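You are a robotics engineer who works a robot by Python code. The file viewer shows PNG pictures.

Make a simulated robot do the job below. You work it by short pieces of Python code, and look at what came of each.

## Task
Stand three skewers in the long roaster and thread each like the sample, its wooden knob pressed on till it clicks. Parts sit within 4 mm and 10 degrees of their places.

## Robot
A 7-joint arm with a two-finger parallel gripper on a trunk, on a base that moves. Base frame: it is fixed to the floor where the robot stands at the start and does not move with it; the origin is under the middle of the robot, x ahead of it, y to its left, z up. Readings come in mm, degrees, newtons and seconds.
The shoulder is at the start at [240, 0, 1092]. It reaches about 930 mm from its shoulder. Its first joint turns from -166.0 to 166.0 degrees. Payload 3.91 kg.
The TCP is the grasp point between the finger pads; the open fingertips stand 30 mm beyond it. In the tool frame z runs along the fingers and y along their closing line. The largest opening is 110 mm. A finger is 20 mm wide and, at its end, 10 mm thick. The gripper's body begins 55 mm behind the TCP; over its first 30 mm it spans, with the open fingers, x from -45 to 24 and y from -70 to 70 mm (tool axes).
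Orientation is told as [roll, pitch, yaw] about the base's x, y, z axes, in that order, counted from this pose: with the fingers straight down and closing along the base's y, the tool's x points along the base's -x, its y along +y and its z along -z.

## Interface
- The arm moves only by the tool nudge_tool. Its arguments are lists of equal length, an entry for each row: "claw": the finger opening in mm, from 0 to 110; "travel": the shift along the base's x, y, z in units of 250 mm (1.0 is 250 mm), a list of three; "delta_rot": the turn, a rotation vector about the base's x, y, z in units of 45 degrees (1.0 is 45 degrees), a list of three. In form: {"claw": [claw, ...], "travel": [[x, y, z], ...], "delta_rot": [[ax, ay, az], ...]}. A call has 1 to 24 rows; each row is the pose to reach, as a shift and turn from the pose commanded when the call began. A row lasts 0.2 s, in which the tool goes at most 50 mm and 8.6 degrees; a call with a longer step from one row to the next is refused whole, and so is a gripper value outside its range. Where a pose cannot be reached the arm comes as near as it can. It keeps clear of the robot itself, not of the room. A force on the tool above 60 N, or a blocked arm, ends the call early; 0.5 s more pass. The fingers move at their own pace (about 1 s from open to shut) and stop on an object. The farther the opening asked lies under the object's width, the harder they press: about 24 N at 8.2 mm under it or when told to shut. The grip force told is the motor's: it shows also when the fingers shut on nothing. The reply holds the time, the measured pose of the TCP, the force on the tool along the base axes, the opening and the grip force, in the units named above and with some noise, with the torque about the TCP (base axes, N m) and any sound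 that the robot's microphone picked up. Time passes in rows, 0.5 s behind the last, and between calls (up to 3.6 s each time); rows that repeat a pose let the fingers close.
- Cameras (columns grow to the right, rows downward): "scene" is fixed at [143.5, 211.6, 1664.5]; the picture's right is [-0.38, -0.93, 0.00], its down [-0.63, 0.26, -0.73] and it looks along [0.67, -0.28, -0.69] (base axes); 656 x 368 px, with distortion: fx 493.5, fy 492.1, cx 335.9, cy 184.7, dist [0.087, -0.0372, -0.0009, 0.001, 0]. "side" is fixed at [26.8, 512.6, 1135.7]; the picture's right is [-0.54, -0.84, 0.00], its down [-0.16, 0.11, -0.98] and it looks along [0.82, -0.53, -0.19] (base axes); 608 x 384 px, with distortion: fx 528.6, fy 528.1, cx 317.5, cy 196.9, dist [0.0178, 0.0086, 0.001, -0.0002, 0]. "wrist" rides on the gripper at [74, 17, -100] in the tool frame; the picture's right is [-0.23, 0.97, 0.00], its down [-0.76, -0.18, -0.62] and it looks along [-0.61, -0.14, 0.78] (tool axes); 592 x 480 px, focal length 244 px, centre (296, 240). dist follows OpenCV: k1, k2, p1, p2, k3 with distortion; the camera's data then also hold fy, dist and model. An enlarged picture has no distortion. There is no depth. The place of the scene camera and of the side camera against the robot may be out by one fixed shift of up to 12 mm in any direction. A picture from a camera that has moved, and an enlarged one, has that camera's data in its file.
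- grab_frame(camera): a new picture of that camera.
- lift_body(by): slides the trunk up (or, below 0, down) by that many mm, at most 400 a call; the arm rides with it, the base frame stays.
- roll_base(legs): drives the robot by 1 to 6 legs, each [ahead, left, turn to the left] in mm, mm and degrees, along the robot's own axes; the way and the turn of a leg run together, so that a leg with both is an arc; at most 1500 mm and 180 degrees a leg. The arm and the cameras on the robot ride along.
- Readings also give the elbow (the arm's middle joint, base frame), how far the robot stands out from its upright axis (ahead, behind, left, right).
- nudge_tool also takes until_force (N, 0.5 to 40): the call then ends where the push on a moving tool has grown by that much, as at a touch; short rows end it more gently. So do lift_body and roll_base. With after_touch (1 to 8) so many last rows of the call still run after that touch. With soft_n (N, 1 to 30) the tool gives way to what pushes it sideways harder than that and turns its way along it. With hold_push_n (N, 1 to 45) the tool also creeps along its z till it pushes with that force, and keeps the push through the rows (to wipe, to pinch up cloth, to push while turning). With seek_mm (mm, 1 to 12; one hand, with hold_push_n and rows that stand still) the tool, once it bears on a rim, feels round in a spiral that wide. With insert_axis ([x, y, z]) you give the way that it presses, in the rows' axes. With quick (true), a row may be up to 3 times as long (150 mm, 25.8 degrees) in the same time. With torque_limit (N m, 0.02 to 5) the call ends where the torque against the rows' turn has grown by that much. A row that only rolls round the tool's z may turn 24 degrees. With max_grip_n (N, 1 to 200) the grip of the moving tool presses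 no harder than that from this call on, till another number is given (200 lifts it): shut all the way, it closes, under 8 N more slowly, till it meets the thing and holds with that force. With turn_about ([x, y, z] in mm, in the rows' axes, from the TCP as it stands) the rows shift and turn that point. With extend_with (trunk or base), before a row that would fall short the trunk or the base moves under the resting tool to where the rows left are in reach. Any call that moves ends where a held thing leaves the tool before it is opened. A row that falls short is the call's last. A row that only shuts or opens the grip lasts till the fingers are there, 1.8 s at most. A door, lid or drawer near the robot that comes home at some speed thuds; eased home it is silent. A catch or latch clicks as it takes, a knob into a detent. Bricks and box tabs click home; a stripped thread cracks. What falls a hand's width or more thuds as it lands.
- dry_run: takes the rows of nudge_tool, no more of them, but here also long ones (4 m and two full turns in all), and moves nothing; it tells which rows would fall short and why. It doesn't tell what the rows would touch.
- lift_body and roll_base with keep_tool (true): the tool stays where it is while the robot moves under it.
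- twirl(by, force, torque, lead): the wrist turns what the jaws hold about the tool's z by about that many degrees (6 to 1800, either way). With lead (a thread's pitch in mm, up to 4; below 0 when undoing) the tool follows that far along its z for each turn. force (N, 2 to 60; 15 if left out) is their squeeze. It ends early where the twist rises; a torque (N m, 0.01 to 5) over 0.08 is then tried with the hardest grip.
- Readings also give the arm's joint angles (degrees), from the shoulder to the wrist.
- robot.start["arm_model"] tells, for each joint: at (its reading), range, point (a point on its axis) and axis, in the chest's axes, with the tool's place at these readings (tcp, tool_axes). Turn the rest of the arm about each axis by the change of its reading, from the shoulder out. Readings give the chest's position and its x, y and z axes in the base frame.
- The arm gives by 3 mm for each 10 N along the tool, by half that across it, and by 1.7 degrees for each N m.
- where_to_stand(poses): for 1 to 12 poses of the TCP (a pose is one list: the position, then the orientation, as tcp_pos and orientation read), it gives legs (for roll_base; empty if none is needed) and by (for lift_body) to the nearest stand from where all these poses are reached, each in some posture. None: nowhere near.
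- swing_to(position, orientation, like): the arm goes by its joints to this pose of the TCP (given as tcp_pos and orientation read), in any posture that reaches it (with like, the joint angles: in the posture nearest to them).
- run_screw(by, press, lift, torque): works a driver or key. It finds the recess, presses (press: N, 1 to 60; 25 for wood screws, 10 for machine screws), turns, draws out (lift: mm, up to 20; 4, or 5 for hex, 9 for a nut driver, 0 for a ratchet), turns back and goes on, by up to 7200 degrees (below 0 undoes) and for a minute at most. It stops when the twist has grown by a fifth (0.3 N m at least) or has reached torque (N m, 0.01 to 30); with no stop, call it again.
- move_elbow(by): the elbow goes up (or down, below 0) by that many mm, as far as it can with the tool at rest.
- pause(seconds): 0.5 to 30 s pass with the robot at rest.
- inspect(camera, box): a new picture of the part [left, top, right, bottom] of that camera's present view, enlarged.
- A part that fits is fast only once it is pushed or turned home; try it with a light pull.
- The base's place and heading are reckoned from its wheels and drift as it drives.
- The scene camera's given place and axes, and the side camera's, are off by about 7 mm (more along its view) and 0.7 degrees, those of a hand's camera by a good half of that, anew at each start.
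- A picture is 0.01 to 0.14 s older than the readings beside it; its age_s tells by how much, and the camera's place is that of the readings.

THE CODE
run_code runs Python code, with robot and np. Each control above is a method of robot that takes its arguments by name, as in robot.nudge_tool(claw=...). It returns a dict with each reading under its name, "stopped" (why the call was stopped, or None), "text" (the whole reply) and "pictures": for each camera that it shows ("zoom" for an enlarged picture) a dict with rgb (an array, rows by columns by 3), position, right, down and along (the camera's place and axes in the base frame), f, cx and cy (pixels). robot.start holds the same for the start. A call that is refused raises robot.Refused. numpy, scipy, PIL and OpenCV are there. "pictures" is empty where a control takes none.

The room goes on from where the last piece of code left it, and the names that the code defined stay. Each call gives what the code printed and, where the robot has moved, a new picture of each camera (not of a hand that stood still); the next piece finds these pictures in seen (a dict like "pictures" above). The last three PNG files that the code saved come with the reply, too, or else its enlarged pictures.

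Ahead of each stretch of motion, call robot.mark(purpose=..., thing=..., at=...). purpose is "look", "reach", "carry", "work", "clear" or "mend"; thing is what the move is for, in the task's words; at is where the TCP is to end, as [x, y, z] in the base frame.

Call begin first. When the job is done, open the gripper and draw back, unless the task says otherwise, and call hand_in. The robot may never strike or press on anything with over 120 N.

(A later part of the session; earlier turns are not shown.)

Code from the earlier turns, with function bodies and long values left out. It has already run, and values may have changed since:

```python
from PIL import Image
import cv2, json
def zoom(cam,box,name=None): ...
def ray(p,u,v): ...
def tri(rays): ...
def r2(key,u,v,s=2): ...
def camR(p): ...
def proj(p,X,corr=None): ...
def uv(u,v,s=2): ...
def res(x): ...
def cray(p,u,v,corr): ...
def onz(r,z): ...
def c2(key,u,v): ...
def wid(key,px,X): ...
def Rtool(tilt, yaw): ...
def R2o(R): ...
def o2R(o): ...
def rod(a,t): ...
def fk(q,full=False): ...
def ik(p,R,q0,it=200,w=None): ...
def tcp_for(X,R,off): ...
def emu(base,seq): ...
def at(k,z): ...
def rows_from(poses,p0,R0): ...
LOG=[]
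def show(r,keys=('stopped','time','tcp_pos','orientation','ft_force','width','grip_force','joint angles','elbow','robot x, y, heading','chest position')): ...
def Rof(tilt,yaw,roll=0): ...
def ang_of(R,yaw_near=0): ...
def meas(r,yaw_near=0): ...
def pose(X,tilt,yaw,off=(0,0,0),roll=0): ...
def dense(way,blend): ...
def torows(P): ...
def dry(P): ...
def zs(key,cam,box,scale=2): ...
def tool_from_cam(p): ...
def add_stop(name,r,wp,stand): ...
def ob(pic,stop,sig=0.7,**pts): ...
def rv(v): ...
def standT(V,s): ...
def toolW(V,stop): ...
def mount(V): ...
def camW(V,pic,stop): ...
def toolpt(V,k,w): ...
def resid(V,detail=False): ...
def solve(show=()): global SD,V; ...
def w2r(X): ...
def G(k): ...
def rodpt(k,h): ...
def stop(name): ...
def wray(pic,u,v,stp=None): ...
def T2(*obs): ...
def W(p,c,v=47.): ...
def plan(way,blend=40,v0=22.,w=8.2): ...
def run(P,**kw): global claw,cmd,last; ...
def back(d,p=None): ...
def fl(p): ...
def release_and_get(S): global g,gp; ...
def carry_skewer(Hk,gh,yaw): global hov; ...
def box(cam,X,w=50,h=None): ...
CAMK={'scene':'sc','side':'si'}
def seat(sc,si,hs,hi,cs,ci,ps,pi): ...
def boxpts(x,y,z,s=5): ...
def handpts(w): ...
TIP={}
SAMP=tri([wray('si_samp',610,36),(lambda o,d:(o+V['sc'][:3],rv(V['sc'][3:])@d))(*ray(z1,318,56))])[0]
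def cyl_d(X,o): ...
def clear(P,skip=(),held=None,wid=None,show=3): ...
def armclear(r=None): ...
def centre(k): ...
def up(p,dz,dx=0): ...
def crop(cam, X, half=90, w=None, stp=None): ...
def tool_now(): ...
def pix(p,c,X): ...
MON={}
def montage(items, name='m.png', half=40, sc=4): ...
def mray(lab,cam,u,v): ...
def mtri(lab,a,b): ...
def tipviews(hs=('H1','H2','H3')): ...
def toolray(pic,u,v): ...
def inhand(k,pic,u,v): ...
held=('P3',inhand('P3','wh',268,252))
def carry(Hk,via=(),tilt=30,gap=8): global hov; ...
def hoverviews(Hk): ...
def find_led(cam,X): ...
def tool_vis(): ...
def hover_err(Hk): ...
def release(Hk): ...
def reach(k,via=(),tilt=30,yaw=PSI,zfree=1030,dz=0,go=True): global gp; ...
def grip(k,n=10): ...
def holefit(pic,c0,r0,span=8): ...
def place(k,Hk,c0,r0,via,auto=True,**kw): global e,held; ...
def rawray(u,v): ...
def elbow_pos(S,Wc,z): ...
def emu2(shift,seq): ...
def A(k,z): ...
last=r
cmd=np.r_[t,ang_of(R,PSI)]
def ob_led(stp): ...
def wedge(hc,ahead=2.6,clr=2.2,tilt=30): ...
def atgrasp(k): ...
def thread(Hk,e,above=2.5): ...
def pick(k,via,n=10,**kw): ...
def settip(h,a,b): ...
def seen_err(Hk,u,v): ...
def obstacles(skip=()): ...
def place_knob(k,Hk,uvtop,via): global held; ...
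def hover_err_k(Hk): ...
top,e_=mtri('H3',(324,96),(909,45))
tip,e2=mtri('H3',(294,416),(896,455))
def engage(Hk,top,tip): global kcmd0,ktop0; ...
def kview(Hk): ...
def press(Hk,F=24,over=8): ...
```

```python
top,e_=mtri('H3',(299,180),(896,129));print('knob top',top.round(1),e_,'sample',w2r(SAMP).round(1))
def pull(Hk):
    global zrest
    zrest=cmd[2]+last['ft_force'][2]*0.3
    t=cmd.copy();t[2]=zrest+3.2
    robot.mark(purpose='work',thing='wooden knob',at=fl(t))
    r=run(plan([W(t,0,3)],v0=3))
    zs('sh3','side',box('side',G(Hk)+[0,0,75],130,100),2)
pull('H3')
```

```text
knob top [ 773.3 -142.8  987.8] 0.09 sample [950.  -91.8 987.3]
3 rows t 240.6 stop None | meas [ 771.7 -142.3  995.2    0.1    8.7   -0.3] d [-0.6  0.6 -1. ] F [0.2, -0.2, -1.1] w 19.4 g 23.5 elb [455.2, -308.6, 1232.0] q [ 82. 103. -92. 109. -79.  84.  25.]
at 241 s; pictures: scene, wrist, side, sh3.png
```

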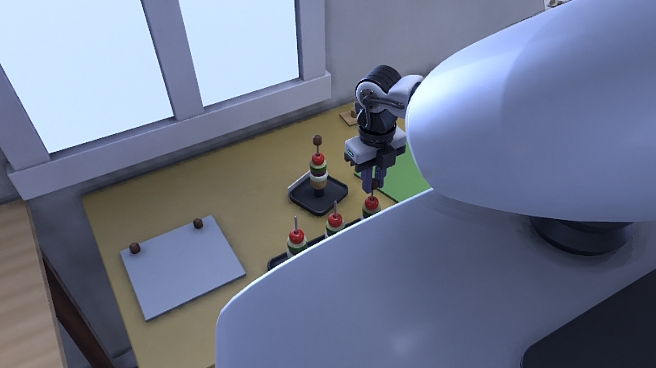

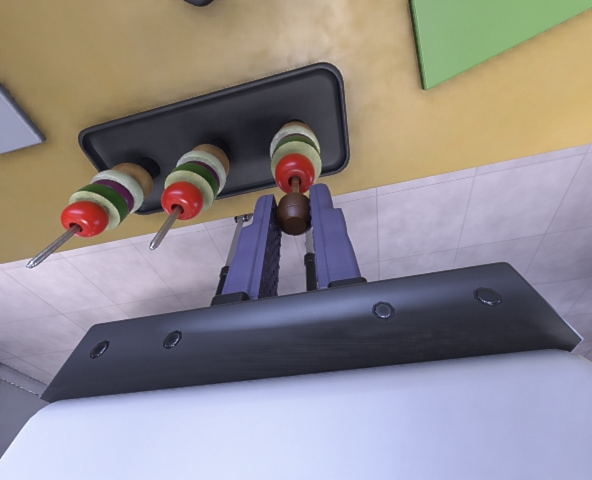

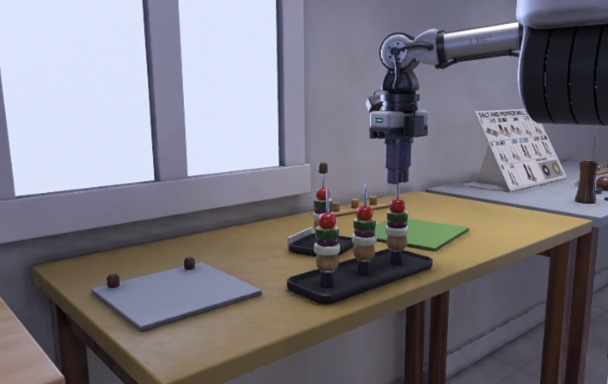

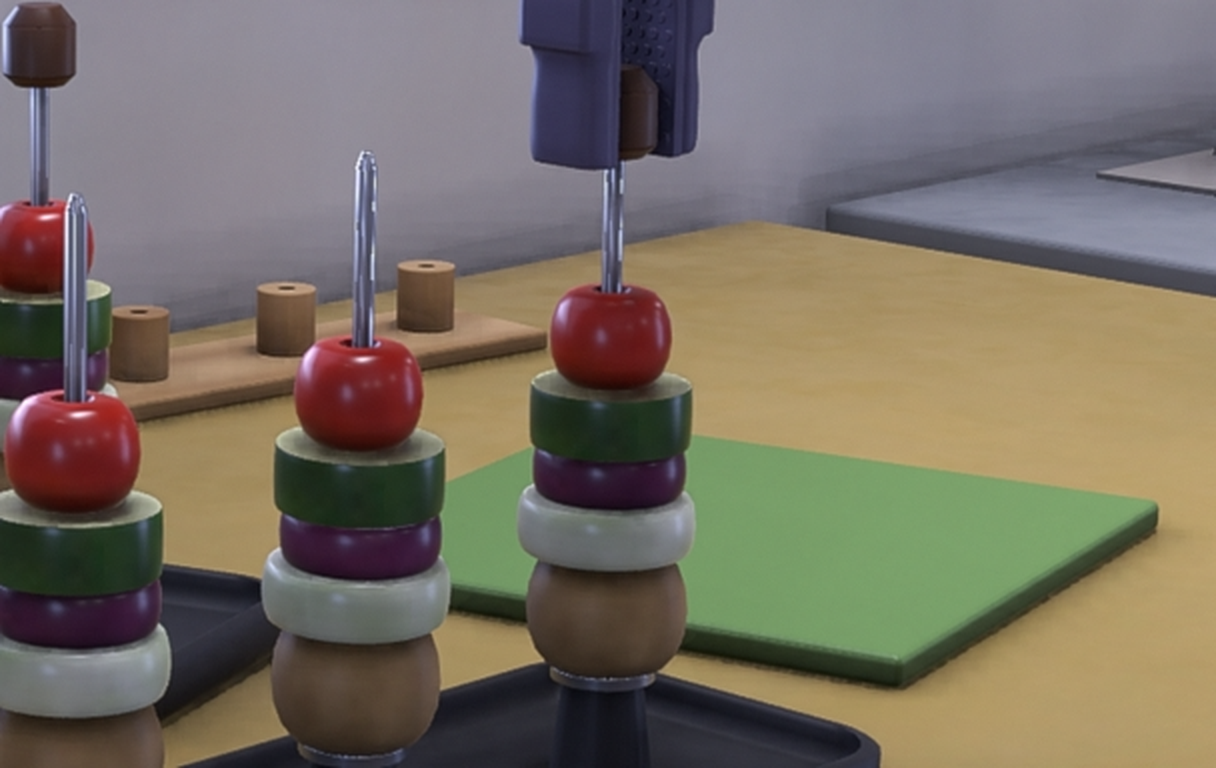

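```python
def snap(Hk): return zoom('side',box('side',G(Hk)+[0,0,35],100,60))
def rise(a,b,Hk):
    c=pix(a,'si',G(Hk)+[0,0,42]).astype(int);A=a['rgb'][c[1]-90:c[1]+90,c[0]-45:c[0]+45];B=b['rgb'][c[1]-120:c[1]+120,c[0]-70:c[0]+70]
    m=cv2.matchTemplate(B,A,cv2.TM_CCOEFF_NORMED);y,x=np.unravel_index(m.argmax(),m.shape);s=np.linalg.norm(pix(a,'si',G(Hk)+[0,0,43])-pix(a,'si',G(Hk)+[0,0,42]))
    print('stack rose',round((30-y)/s,1),'mm, sideways',round((x-25)/s,1),'match',round(float(m.max()),3));Image.fromarray(np.hstack([a['rgb'],b['rgb']])).save('m.png');return (30-y)/s
a=snap('H3');r=run(plan([W(up(cmd,3),0,3)],v0=3));b=snap('H3');dz=rise(a,b,'H3')
```

```text
1 rows t 241.2 stop None | meas [ 772.1 -142.4  998.9   -0.     8.7   -0.3] d [-0.2  0.5 -0.3] F [0.0, -0.2, -1.7] w 19.4 g 23.8 elb [452.6, -312.9, 1233.6] q [ 82. 103. -92. 109. -79.  84.  25.] 
stack rose 2.9 mm, sideways 0.0 match 0.994
at 241 s; pictures: scene, wrist, side, m.png
```

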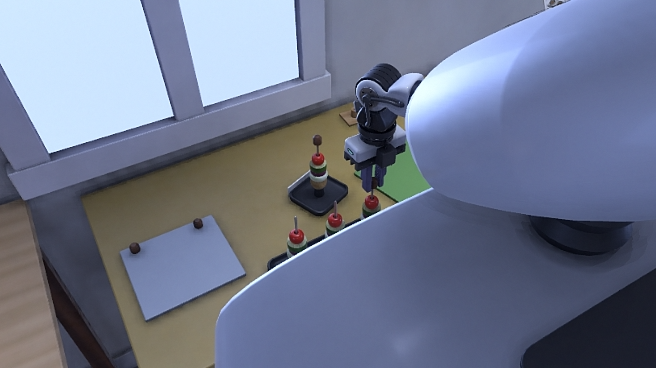

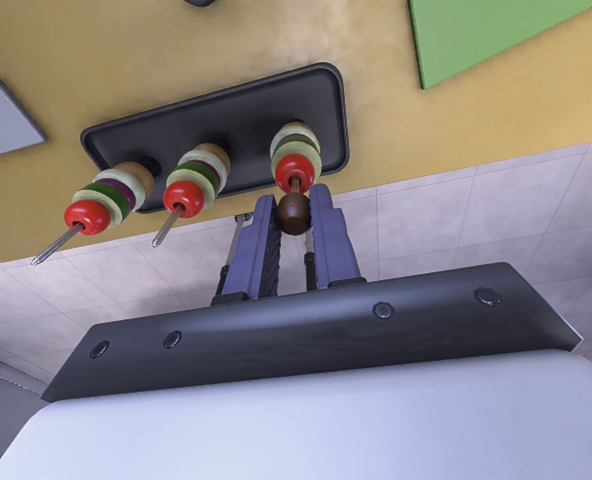

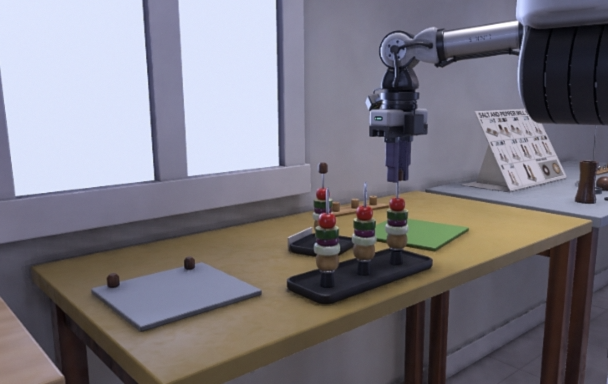

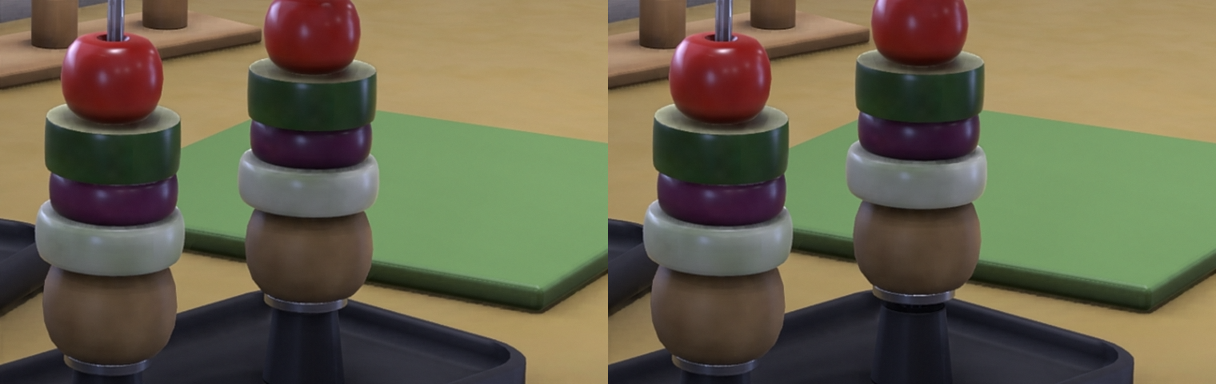

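```python
run(plan([W(up(cmd,-3.6),0,4)],v0=4))
tipviews(('H1','H2'))
release('H3')
pick('K2',[[850,90,1030]],zfree=1040,n=200,tilt=0)
```

```text
1 rows t 241.7 stop None | meas [ 772.2 -143.1  995.3   -0.     8.7   -0.2] d [-0.1 -0.2 -0.3] F [0.7, -0.6, -0.6] w 19.4 g 23.6 elb [453.6, -310.4, 1230.7] q [ 82. 103. -92. 109. -79.  84.  25.] 
1 rows t 242.5 stop None | meas [ 772.1 -143.   995.4   -0.     8.7   -0.2] d [-0.2 -0.1 -0.2] F [0.2, 0.7, -0.4] w 31.9 g 0.0 elb [453.6, -310.4, 1230.7] q [ 82. 103. -92. 109. -79.  84.  25.] {'mean force': [0.16, -0.19, -0.23]}
clearance [('H3', (8.6, 1)), ('H3T1', (36.9, 1)), ('H2', (51.9, 4))] zmin 811.2
16 rows t 246.3 stop None | meas [954.3 201.8 842.   -0.    8.7  -0.2] d [-0.2 -0.6  0.8] F [0.4, -0.4, 0.1] w 31.9 g 0.2 elb [687.2, -21.9, 1134.0] q [  20.   88. -106.   59.  -84.   76.   37.] 
arm [(69, 'H1'), (95, 'H2')]
led one [False, True] [-0.19 -0.02 -0.83]
part in tool [ 0.5 -0.9 21.4] plan [ 0  0 21] apex z 811.6
1 rows t 247.0 stop None | meas [954.3 201.7 842.2  -0.    8.7  -0.2] d [-0.2 -0.7  1. ] F [0.3, -0.1, 0.8] w 18.8 g 23.3 elb [687.2, -21.9, 1134.0] q [  20.   88. -106.   59.  -84.   76.   37.] {'mean force': [-0.5, -0.23, 0.04]}
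at 247 s; pictures: scene, wrist, side, m.png, wh.png
```

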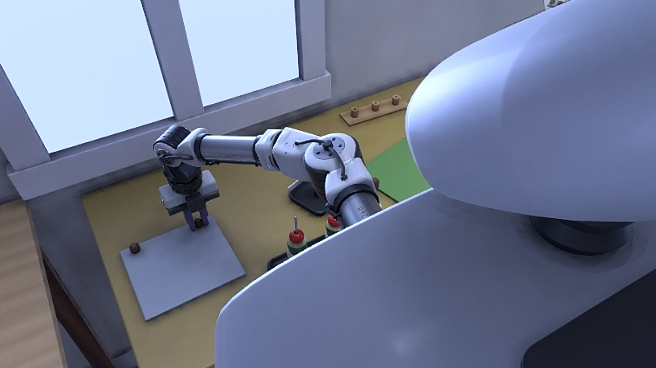

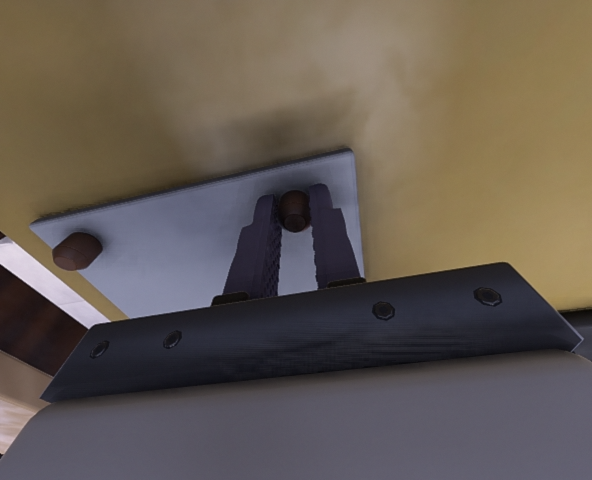

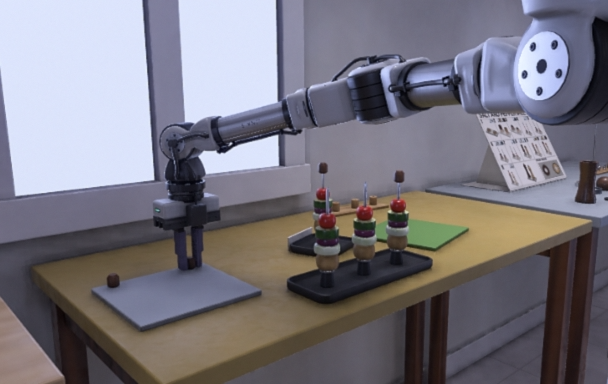

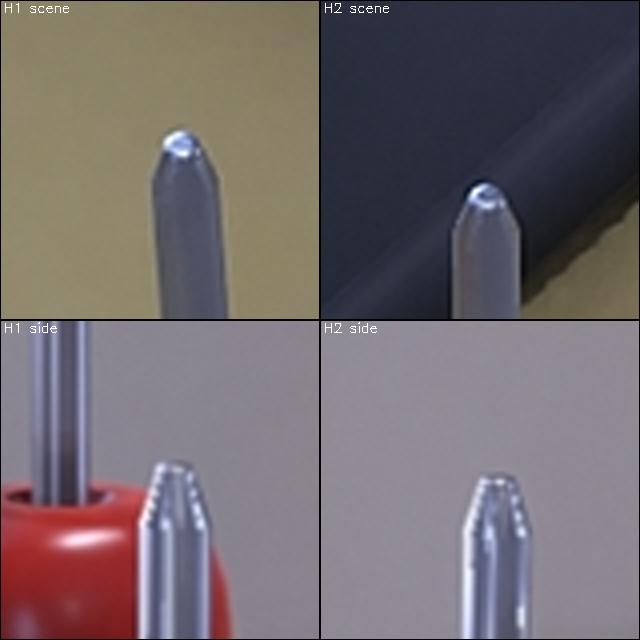

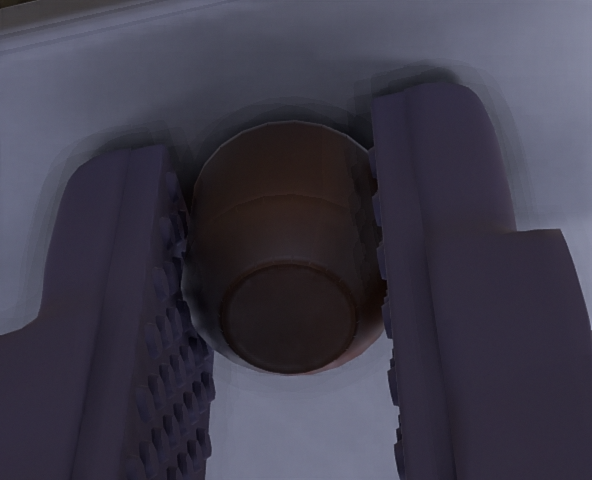

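```python
settip('H1',(180,144),(174,467))
e=place_knob('K2','H2',(289,317),[[835,70,1020]])
```

```text
H1 [747.3  32.3 977.9] [  0.5  -1.6 144.7] 0.09
led one [False, True] [-0.14 -0.01 -0.6 ]
shift [-0.2 -0.9  0. ]
('K2', array([ 0.07705457, -0.13679486, 21.91634171]))
clearance [('H2', (6.9, 13)), ('H1', (43.4, 10)), ('H2T2', (47.7, 13))] zmin 813.3
13 rows t 250.0 stop None | meas [ 753.8  -52.1 1017.9   -0.1    8.8   -0.1] d [-2.1  1.5 -0.4] F [-0.1, -0.3, 0.3] w 18.7 g 24.0 elb [485.0, -290.1, 1255.0] q [ 76. 106. -89. 117. -75.  84.  38.] 
arm [(184, 'H2'), (186, 'H3K3')]
led both [0.49 0.1  0.73] 0.12 [np.int32(15), np.int32(31)]
tip - hole [ 1.38 -1.56 -6.78] tool-cmd [-1.35  1.58 -0.22]
led both [0.55 0.06 0.73] 0.11 [np.int32(14), np.int32(31)]
scene {'tip': [300.0, 417.0], 'top': [287.0, 148.0], 'bottom': [288.0, 370.0]}
side {'tip': [901.0, 465.0], 'top': [901.0, 58.0], 'bottom': [897.0, 376.0]}
at 250 s; pictures: scene, wrist, side, wh2.png, m.png
```

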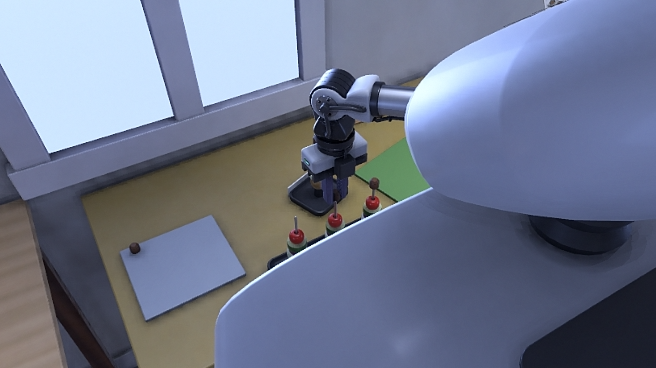

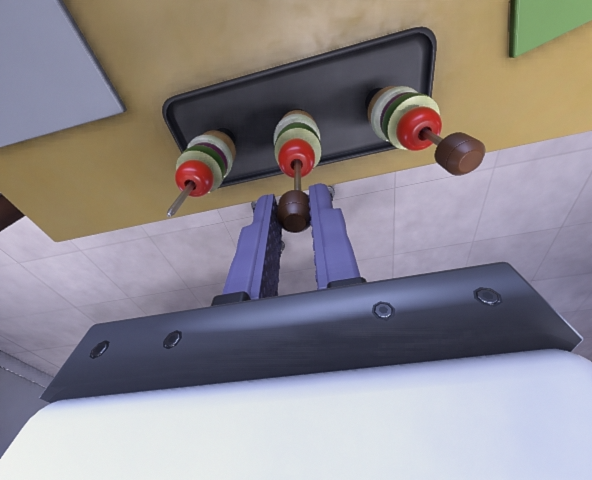

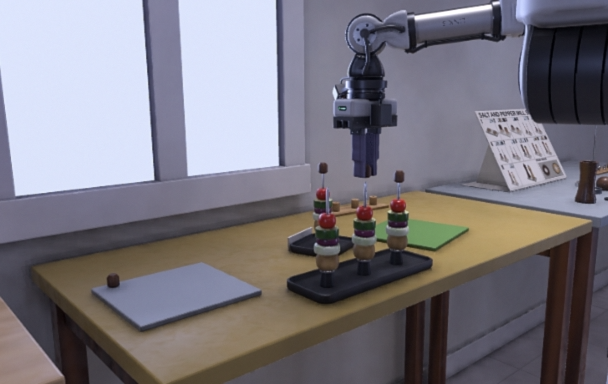

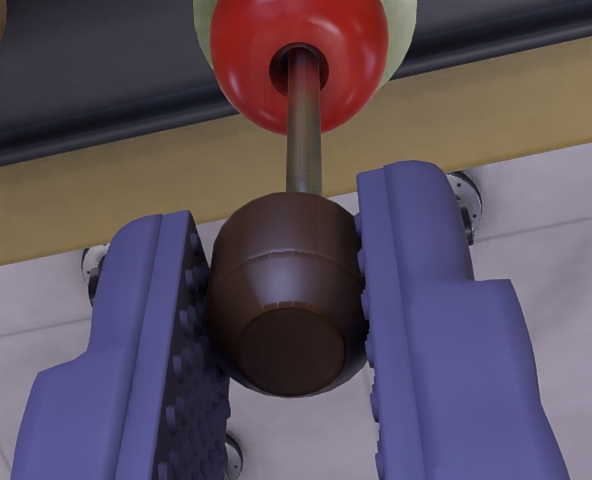

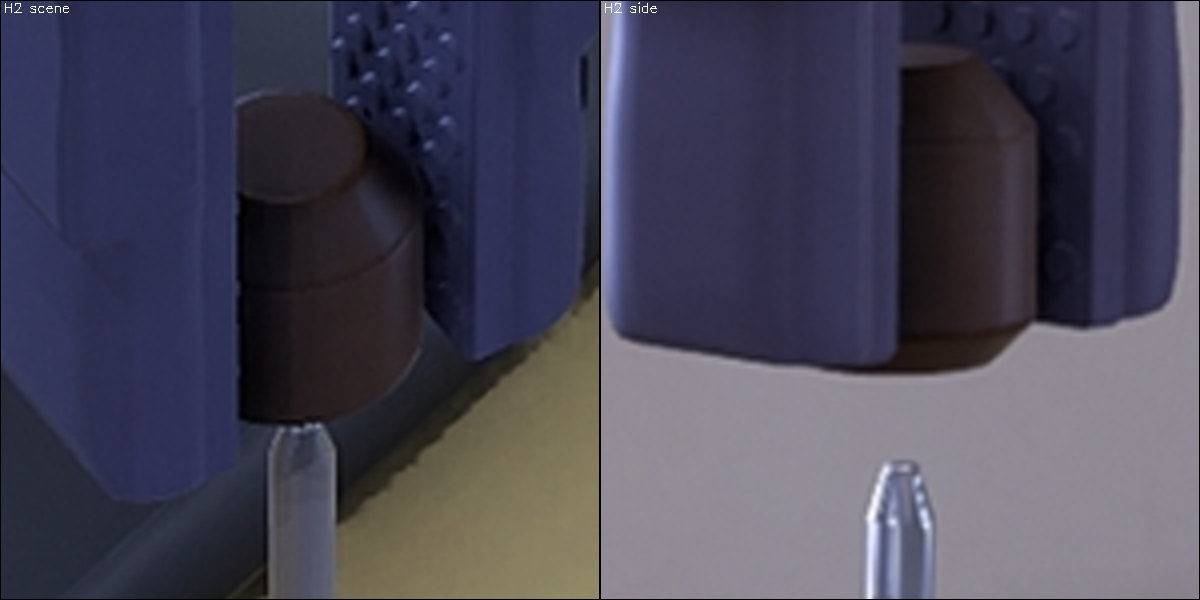

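```python
top,e_=mtri('H2',(287,147),(898,56));tip=TIP['H2'];print(top.round(1),e_,(tip-top).round(1))
r=engage('H2',top,tip)
if not r['stopped']:
    r=press('H2')
kview('H2')
```

```text
[ 754.7  -51.8 1007.8] 0.11 [  1.3  -1.7 -29.9]
4 rows t 251.1 stop None | meas [ 757.7  -54.7 1003.9   -0.     8.8    0. ] d [0.7 0.3 0.5] F [0.3, -0.1, -0.2] w 18.7 g 23.8 elb [485.7, -291.6, 1246.6] q [ 76. 105. -91. 116. -77.  82.  38.] 
need 5.6
6 rows t 252.8 stop None | meas [761.5 -56.4 997.3   0.2   8.6   0.1] d [0.4 0.2 7.5] F [0.3, 0.1, 15.0] w 18.7 g 23.8 elb [491.4, -292.7, 1242.5] q [ 75. 105. -92. 116. -78.  82.  38.] {'heard': 'snap'}
['heard: snap']
at 253 s; pictures: scene, wrist, side, m.png
```

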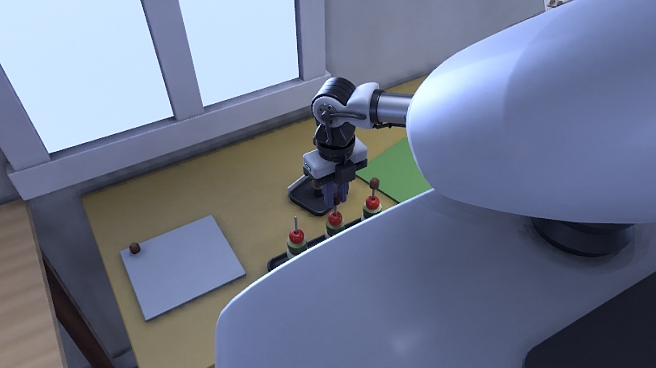

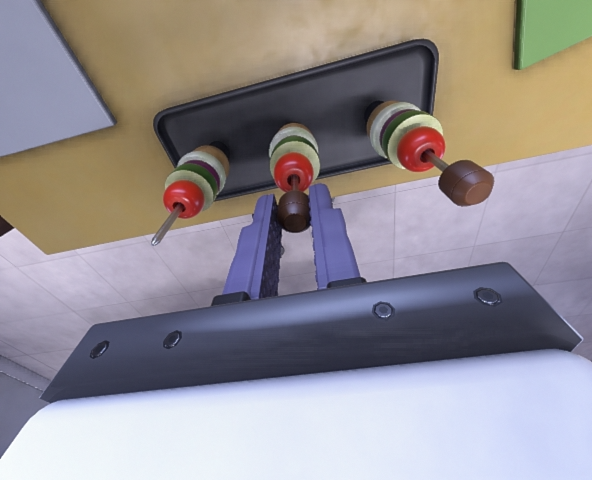

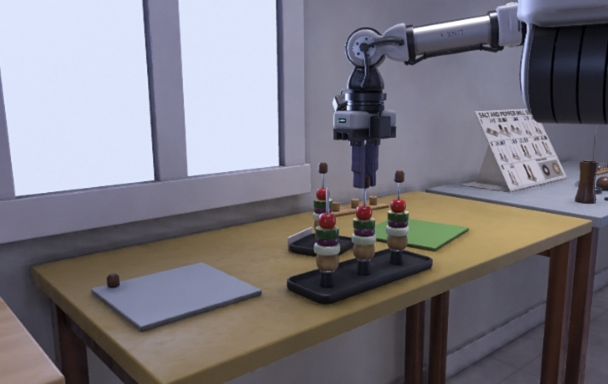

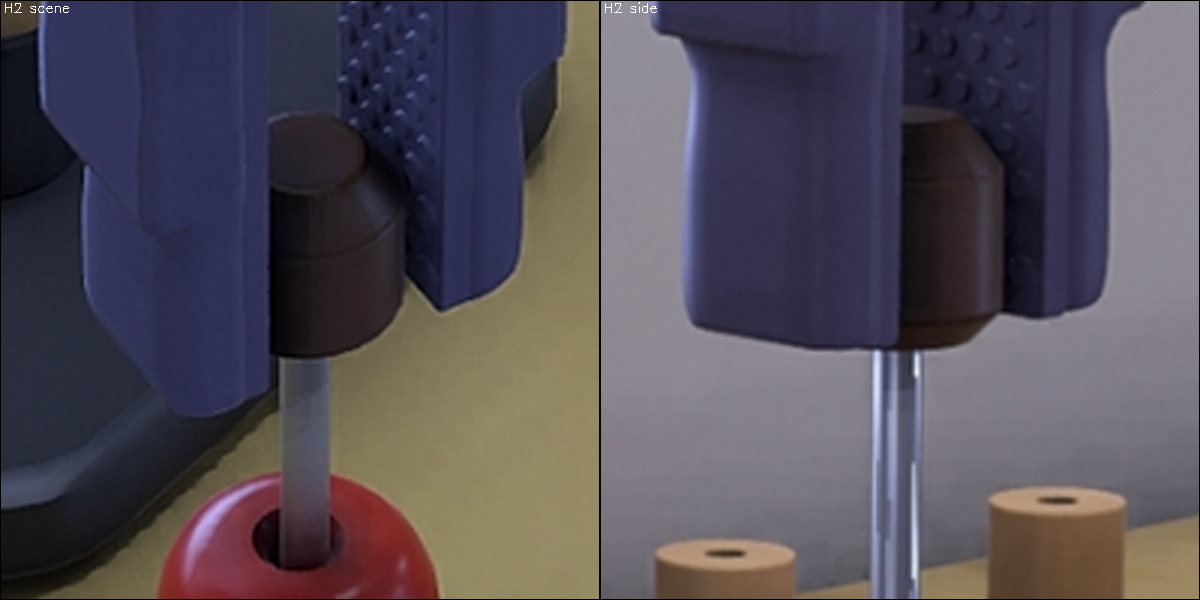

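```python
top,e_=mtri('H2',(306,153),(901,114));print('knob top',top.round(1),e_)
def pulltest(Hk):
    a=snap(Hk);t=up(cmd,last['ft_force'][2]*0.46+3)
    robot.mark(purpose='work',thing='wooden knob',at=fl(t))
    run(plan([W(t,0,4)],v0=4));b=snap(Hk);return rise(a,b,Hk)
dz=pulltest('H2')
if dz>1.5:
    run(plan([W(up(cmd,-dz-0.3),0,4)],v0=4))
    release('H2')
    pick('K1',[[850,170,1010]],zfree=1040,n=200,tilt=0)
```

```text
knob top [762.5 -56.5 987.9] 0.01
3 rows t 253.9 stop None | meas [ 761.2  -56.8 1000.4   -0.     8.7    0.1] d [ 0.1 -0.2  0.7] F [0.2, 0.2, -0.9] w 18.7 g 24.0 elb [488.9, -289.7, 1244.5] q [ 76. 105. -92. 116. -77.  82.  38.] 
stack rose 1.8 mm, sideways 0.3 match 0.995
1 rows t 254.3 stop None | meas [761.2 -57.2 998.   -0.    8.7   0.1] d [ 0.1 -0.6  0.4] F [0.6, 0.6, -2.2] w 18.7 g 23.6 elb [490.1, -289.0, 1242.9] q [ 76. 105. -92. 116. -77.  82.  38.] 
1 rows t 255.1 stop None | meas [761.2 -57.2 998.1  -0.    8.7   0.1] d [ 0.1 -0.6  0.5] F [0.1, -0.1, 0.2] w 31.7 g 0.1 elb [490.1, -289.0, 1242.9] q [ 76. 105. -92. 116. -77.  82.  38.] {'mean force': [0.1, 0.22, -0.48]}
clearance [('H2', (8.4, 1)), ('H2T2', (39.3, 1)), ('H3K3', (44.1, 1))] zmin 811.2
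16 rows t 258.7 stop None | meas [937.2 342.2 840.3  -0.    8.7   0.1] d [ 0.8  1.1 -0.9] F [-0.6, -0.2, 0.0] w 31.7 g 0.1 elb [681.0, 100.2, 1121.6] q [  -0.   86. -106.   42.  -80.   77.   40.] 
arm [(105, 'H1'), (135, 'H1T3')]
led one [False, True] [-0.01 -0.66  0.31]
part in tool [-0.8 -0.3 21.5] plan [ 0  0 21] apex z 811.7
1 rows t 259.5 stop None | meas [937.1 342.4 840.3   0.1   8.7   0.1] d [ 0.7  1.3 -0.9] F [-0.5, -0.2, -0.1] w 18.9 g 23.8 elb [681.0, 100.2, 1121.6] q [  -0.   86. -106.   42.  -80.   77.   40.] {'mean force': [-0.17, 0.03, -0.01]}
at 260 s; pictures: scene, wrist, side, m.png, wh.png
```

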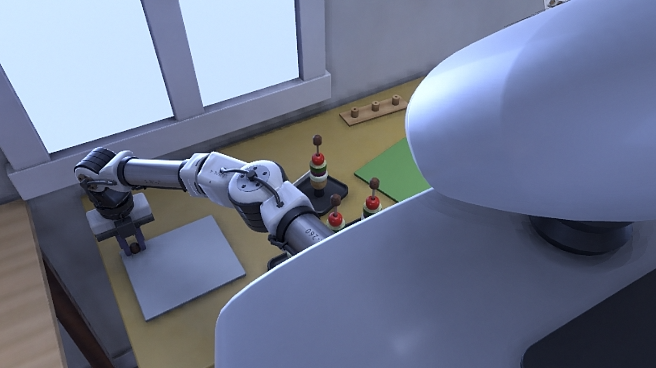

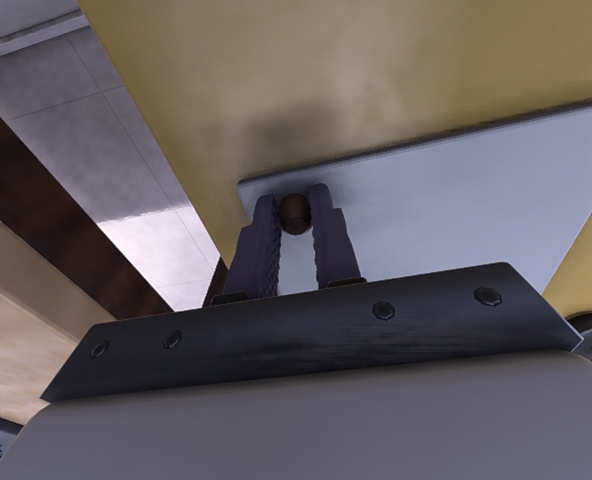

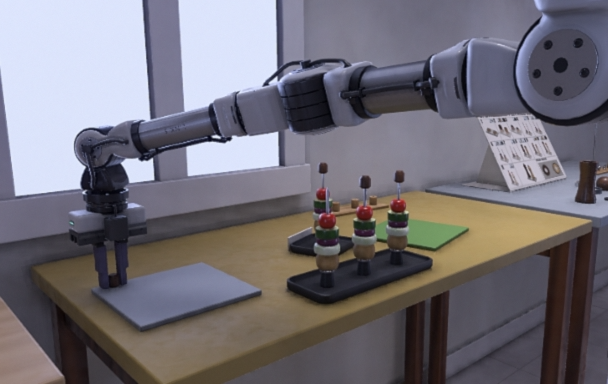

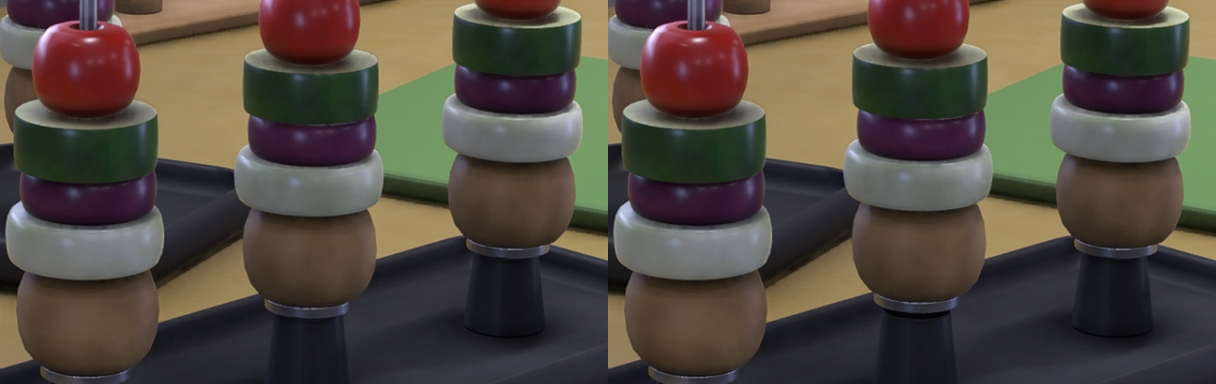

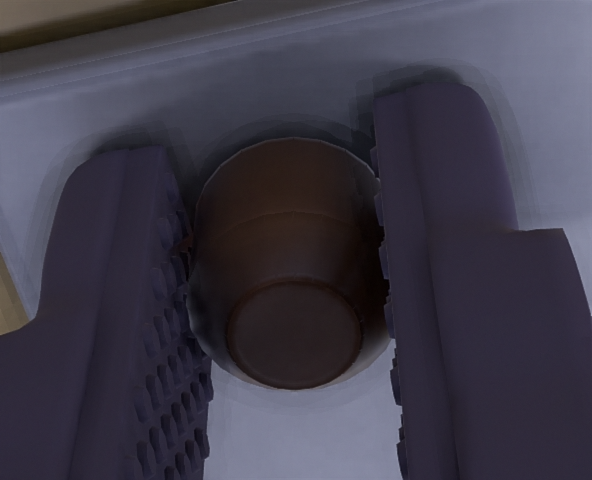

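```python
e=place_knob('K1','H1',(295,334),[[815,140,1015]])
```

```text
led one [False, True] [-0.01 -0.44  0.19]
shift [-0.7 -0.1  0. ]
('K1', array([-1.47012417,  0.10196793, 21.37207402]))
clearance [('H1', (6.9, 13)), ('H1T3', (47.7, 13)), ('H2K2', (53.8, 13))] zmin 814.1
13 rows t 262.5 stop None | meas [ 749.2   31.5 1017.3   -0.     8.8    0. ] d [ 0.5 -1.1 -0.5] F [0.2, -0.1, 0.0] w 18.9 g 23.4 elb [536.7, -256.9, 1265.8] q [ 66. 108. -90. 119. -74.  81.  50.] 
arm [(184, 'H2K2'), (186, 'H1')]
led both [-0.16 -0.58  0.4 ] 0.11 [np.int32(13), np.int32(32)]
tip - hole [-0.35  2.14 -7.58] tool-cmd [ 0.35 -2.13  0.58]
led both [-0.16 -0.58  0.4 ] 0.11 [np.int32(13), np.int32(32)]
scene {'tip': [311.0, 416.0], 'top': [313.0, 110.0], 'bottom': [331.0, 333.0]}
side {'tip': [903.0, 477.0], 'top': [926.0, 28.0], 'bottom': [926.0, 364.0]}
at 263 s; pictures: scene, wrist, side, wh2.png, m.png
```

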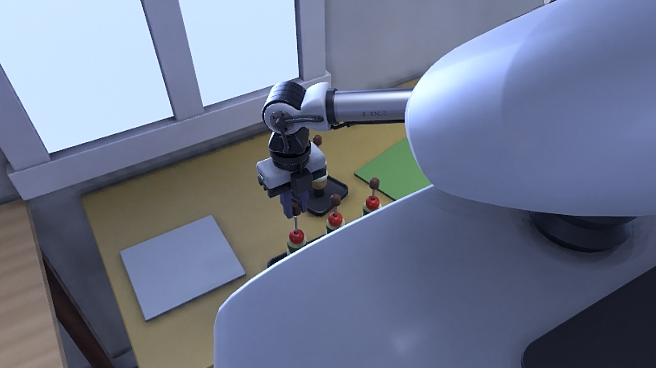

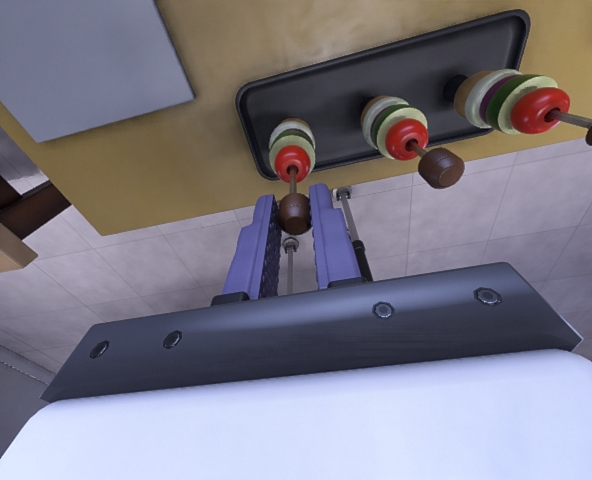

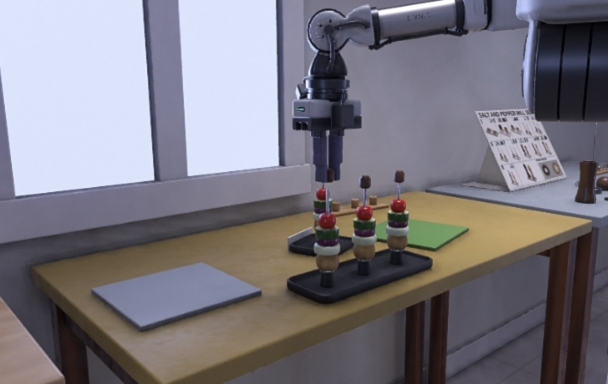

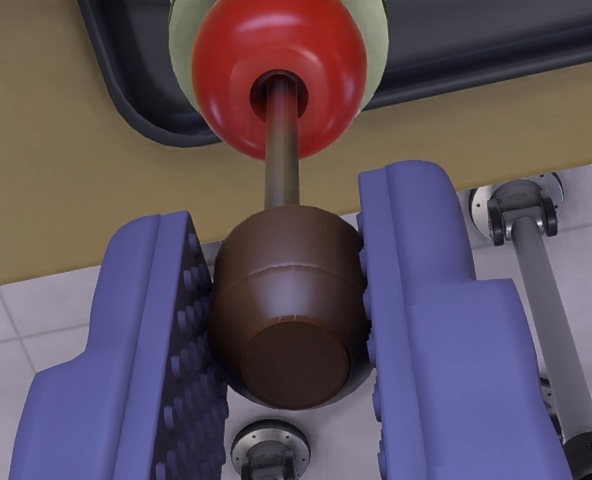

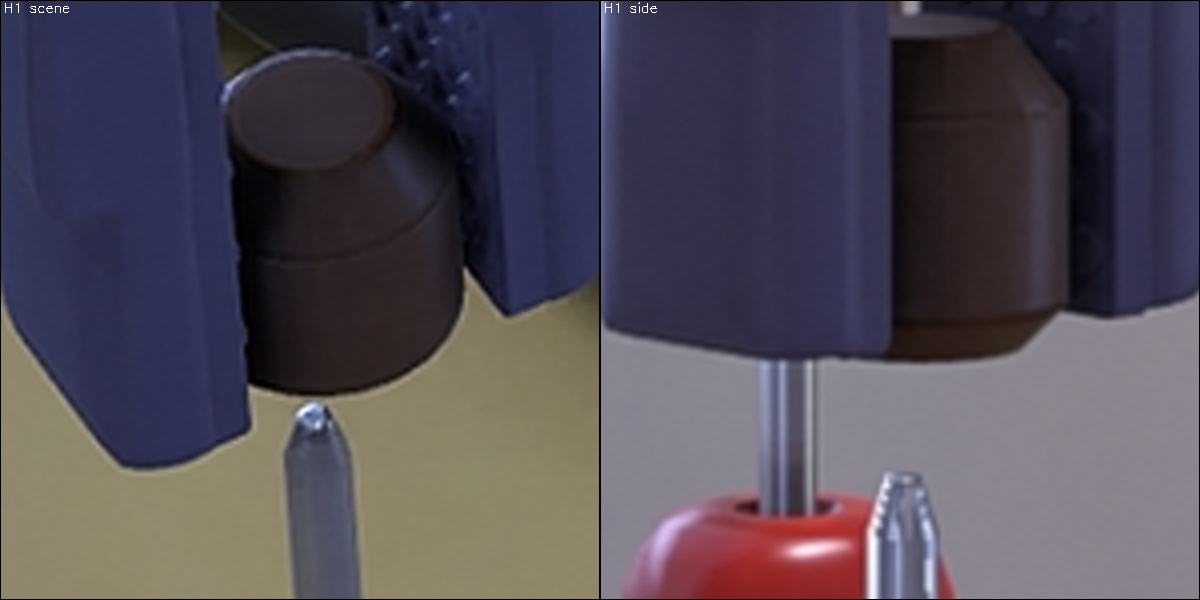

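```python
top,e_=mtri('H1',(312,108),(922,26));tip,e2=mtri('H1',(313,415),(904,477));print(top.round(1),e_,tip.round(1),(tip-top).round(1))
r=engage('H1',top,tip)
if not r['stopped']:
    r=press('H1')
kview('H1')
```

```text
[ 747.8   30.3 1008.6] 0.11 [747.3  32.1 977.9] [ -0.5   1.9 -30.7]
4 rows t 264.0 stop None | meas [ 747.9   34.4 1002.3    0.1    8.7    0.1] d [-0.4  0.2  0.2] F [0.3, -0.1, -0.4] w 18.9 g 23.9 elb [540.0, -252.3, 1259.7] q [ 66. 107. -92. 120. -76.  80.  51.] 
need 5.6
6 rows t 265.7 stop None | meas [748.6  36.7 995.3   0.4   8.7   0. ] d [0.8 1.  6.8] F [0.5, 0.1, 13.7] w 19.4 g 24.0 elb [542.7, -252.5, 1257.2] q [ 65. 107. -93. 120. -77.  79.  51.] {'heard': 'snap'}
['heard: snap']
at 266 s; pictures: scene, wrist, side, m.png
```

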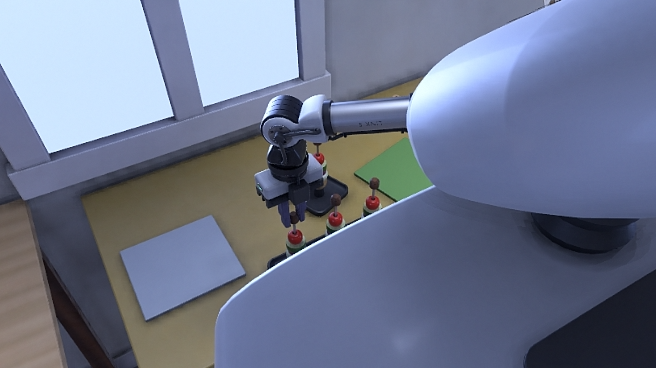

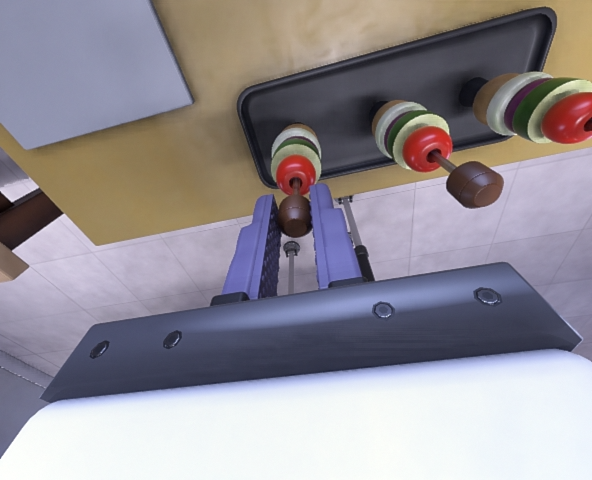

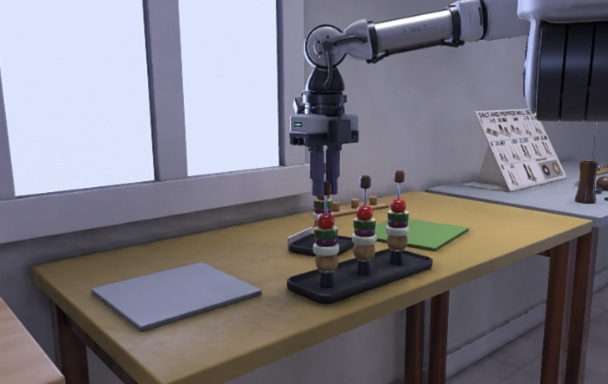

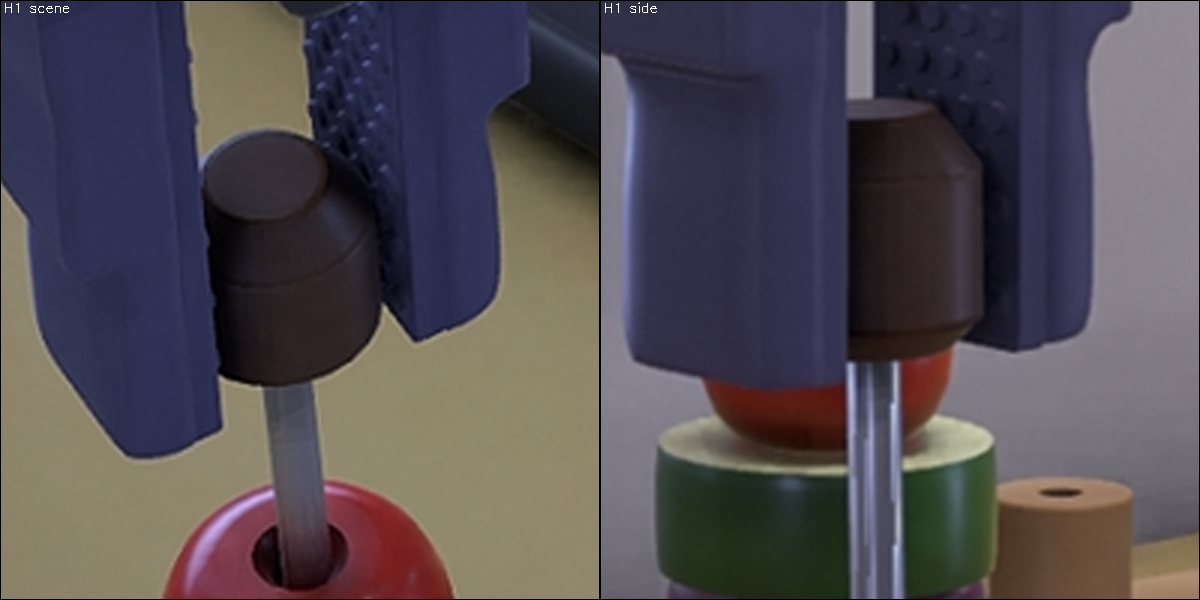

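```python
top,e_=mtri('H1',(266,175),(872,108));print('knob top',top.round(1),e_)
last['ft_force'][2]=15.5
dz=pulltest('H1')
if dz>1.5:
    run(plan([W(up(cmd,-dz-0.3),0,4)],v0=4))
    release('H1')
    end=up(cmd,85);end[:2]+=[-30,150]
    robot.mark(purpose='clear',thing='finished skewers',at=fl(end))
    P=plan([W(up(cmd,75),60,40),W(end,90,15)],blend=30,v0=20)
    if clear(P)>3: run(P)
```

```text
knob top [747.8  36.1 987.9] 0.09
3 rows t 266.6 stop None | meas [748.9  37.7 998.3   0.3   8.7   0. ] d [ 1.1  2.  -0.3] F [0.2, -0.4, -0.9] w 18.6 g 23.4 elb [539.9, -255.6, 1259.8] q [ 65. 107. -92. 120. -76.  80.  51.] 
stack rose 4.0 mm, sideways 0.3 match 0.997
2 rows t 267.3 stop None | meas [748.9  36.3 995.8   0.2   8.7   0. ] d [1.1 0.6 1.5] F [0.5, 0.0, -0.5] w 18.6 g 23.8 elb [539.0, -257.5, 1259.6] q [ 65. 107. -93. 120. -77.  79.  51.] 
1 rows t 268.1 stop None | meas [748.9  36.3 995.9   0.2   8.8  -0. ] d [1.1 0.6 1.6] F [-0.3, -0.5, -0.9] w 32.2 g 0.2 elb [539.0, -257.5, 1259.6] q [ 65. 107. -93. 120. -77.  79.  51.] {'mean force': [0.28, -0.42, -0.05]}
clearance [('H1', (9.6, 1)), ('H1T3', (34.1, 1)), ('H2K2', (44.9, 1))] zmin 971.3
9 rows t 270.5 stop None | meas [ 718.8  186.6 1081.2    0.1    8.6   -0.1] d [1.  0.9 1.9] F [-0.5, 0.2, 0.0] w 90.3 g 0.0 elb [616.4, -158.3, 1274.7] q [ 45. 109. -81. 115. -69.  90.  70.]
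at 270 s; pictures: scene, wrist, side, m.png
```

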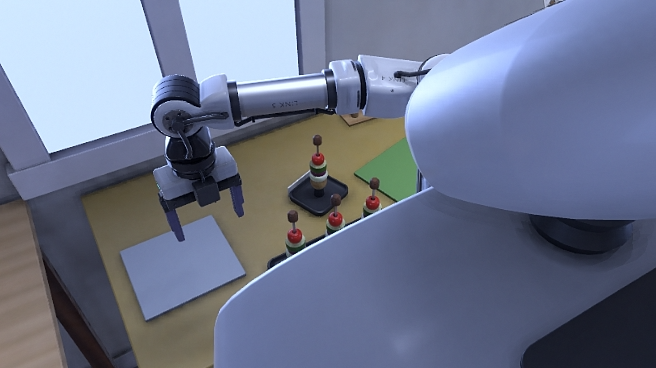

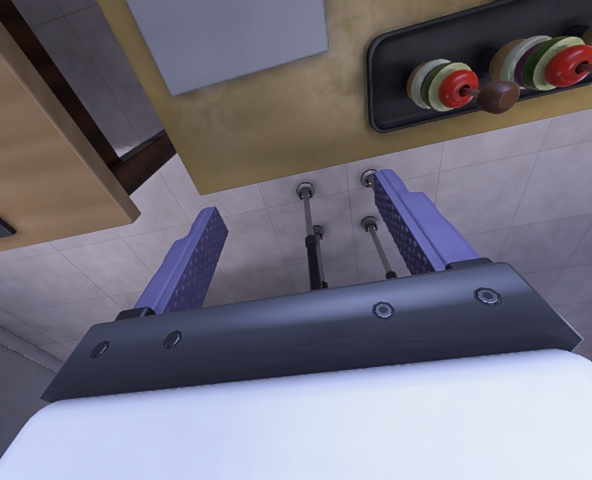

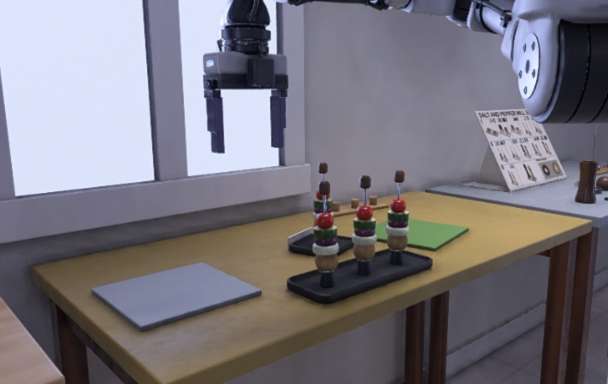

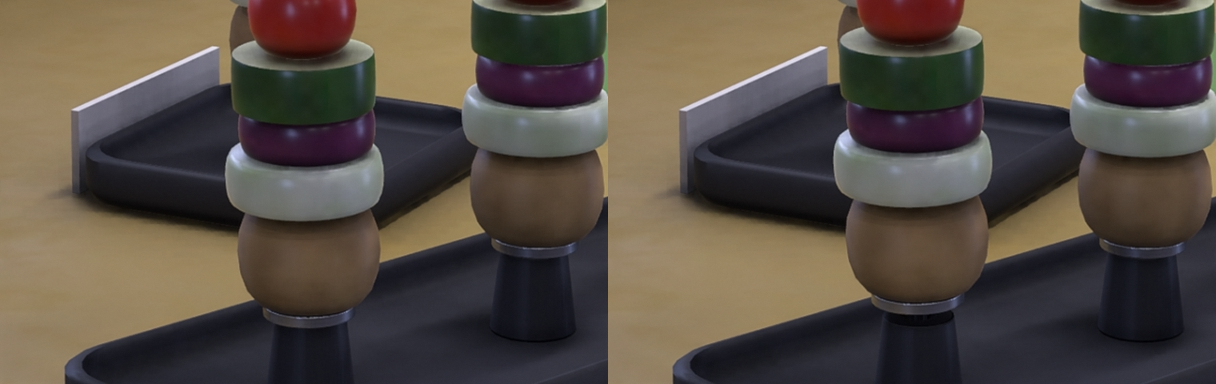

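```python
zs('si_fin','side',[280,155,440,305],2)
montage([(h,cam,np.r_[G(h)[:2],985]) for cam in('scene','side') for h in('H1','H2','H3')],half=53,sc=3)
print([ (l['time'],l['heard']) for l in LOG if 'heard' in l], max(np.linalg.norm(l['ft_force']) for l in LOG))
```

```text
[(239.7, 'snap'), (252.8, 'snap'), (265.7, 'snap')] 15.508384828859516
at 270 s; pictures: si_fin.png, m.png
```

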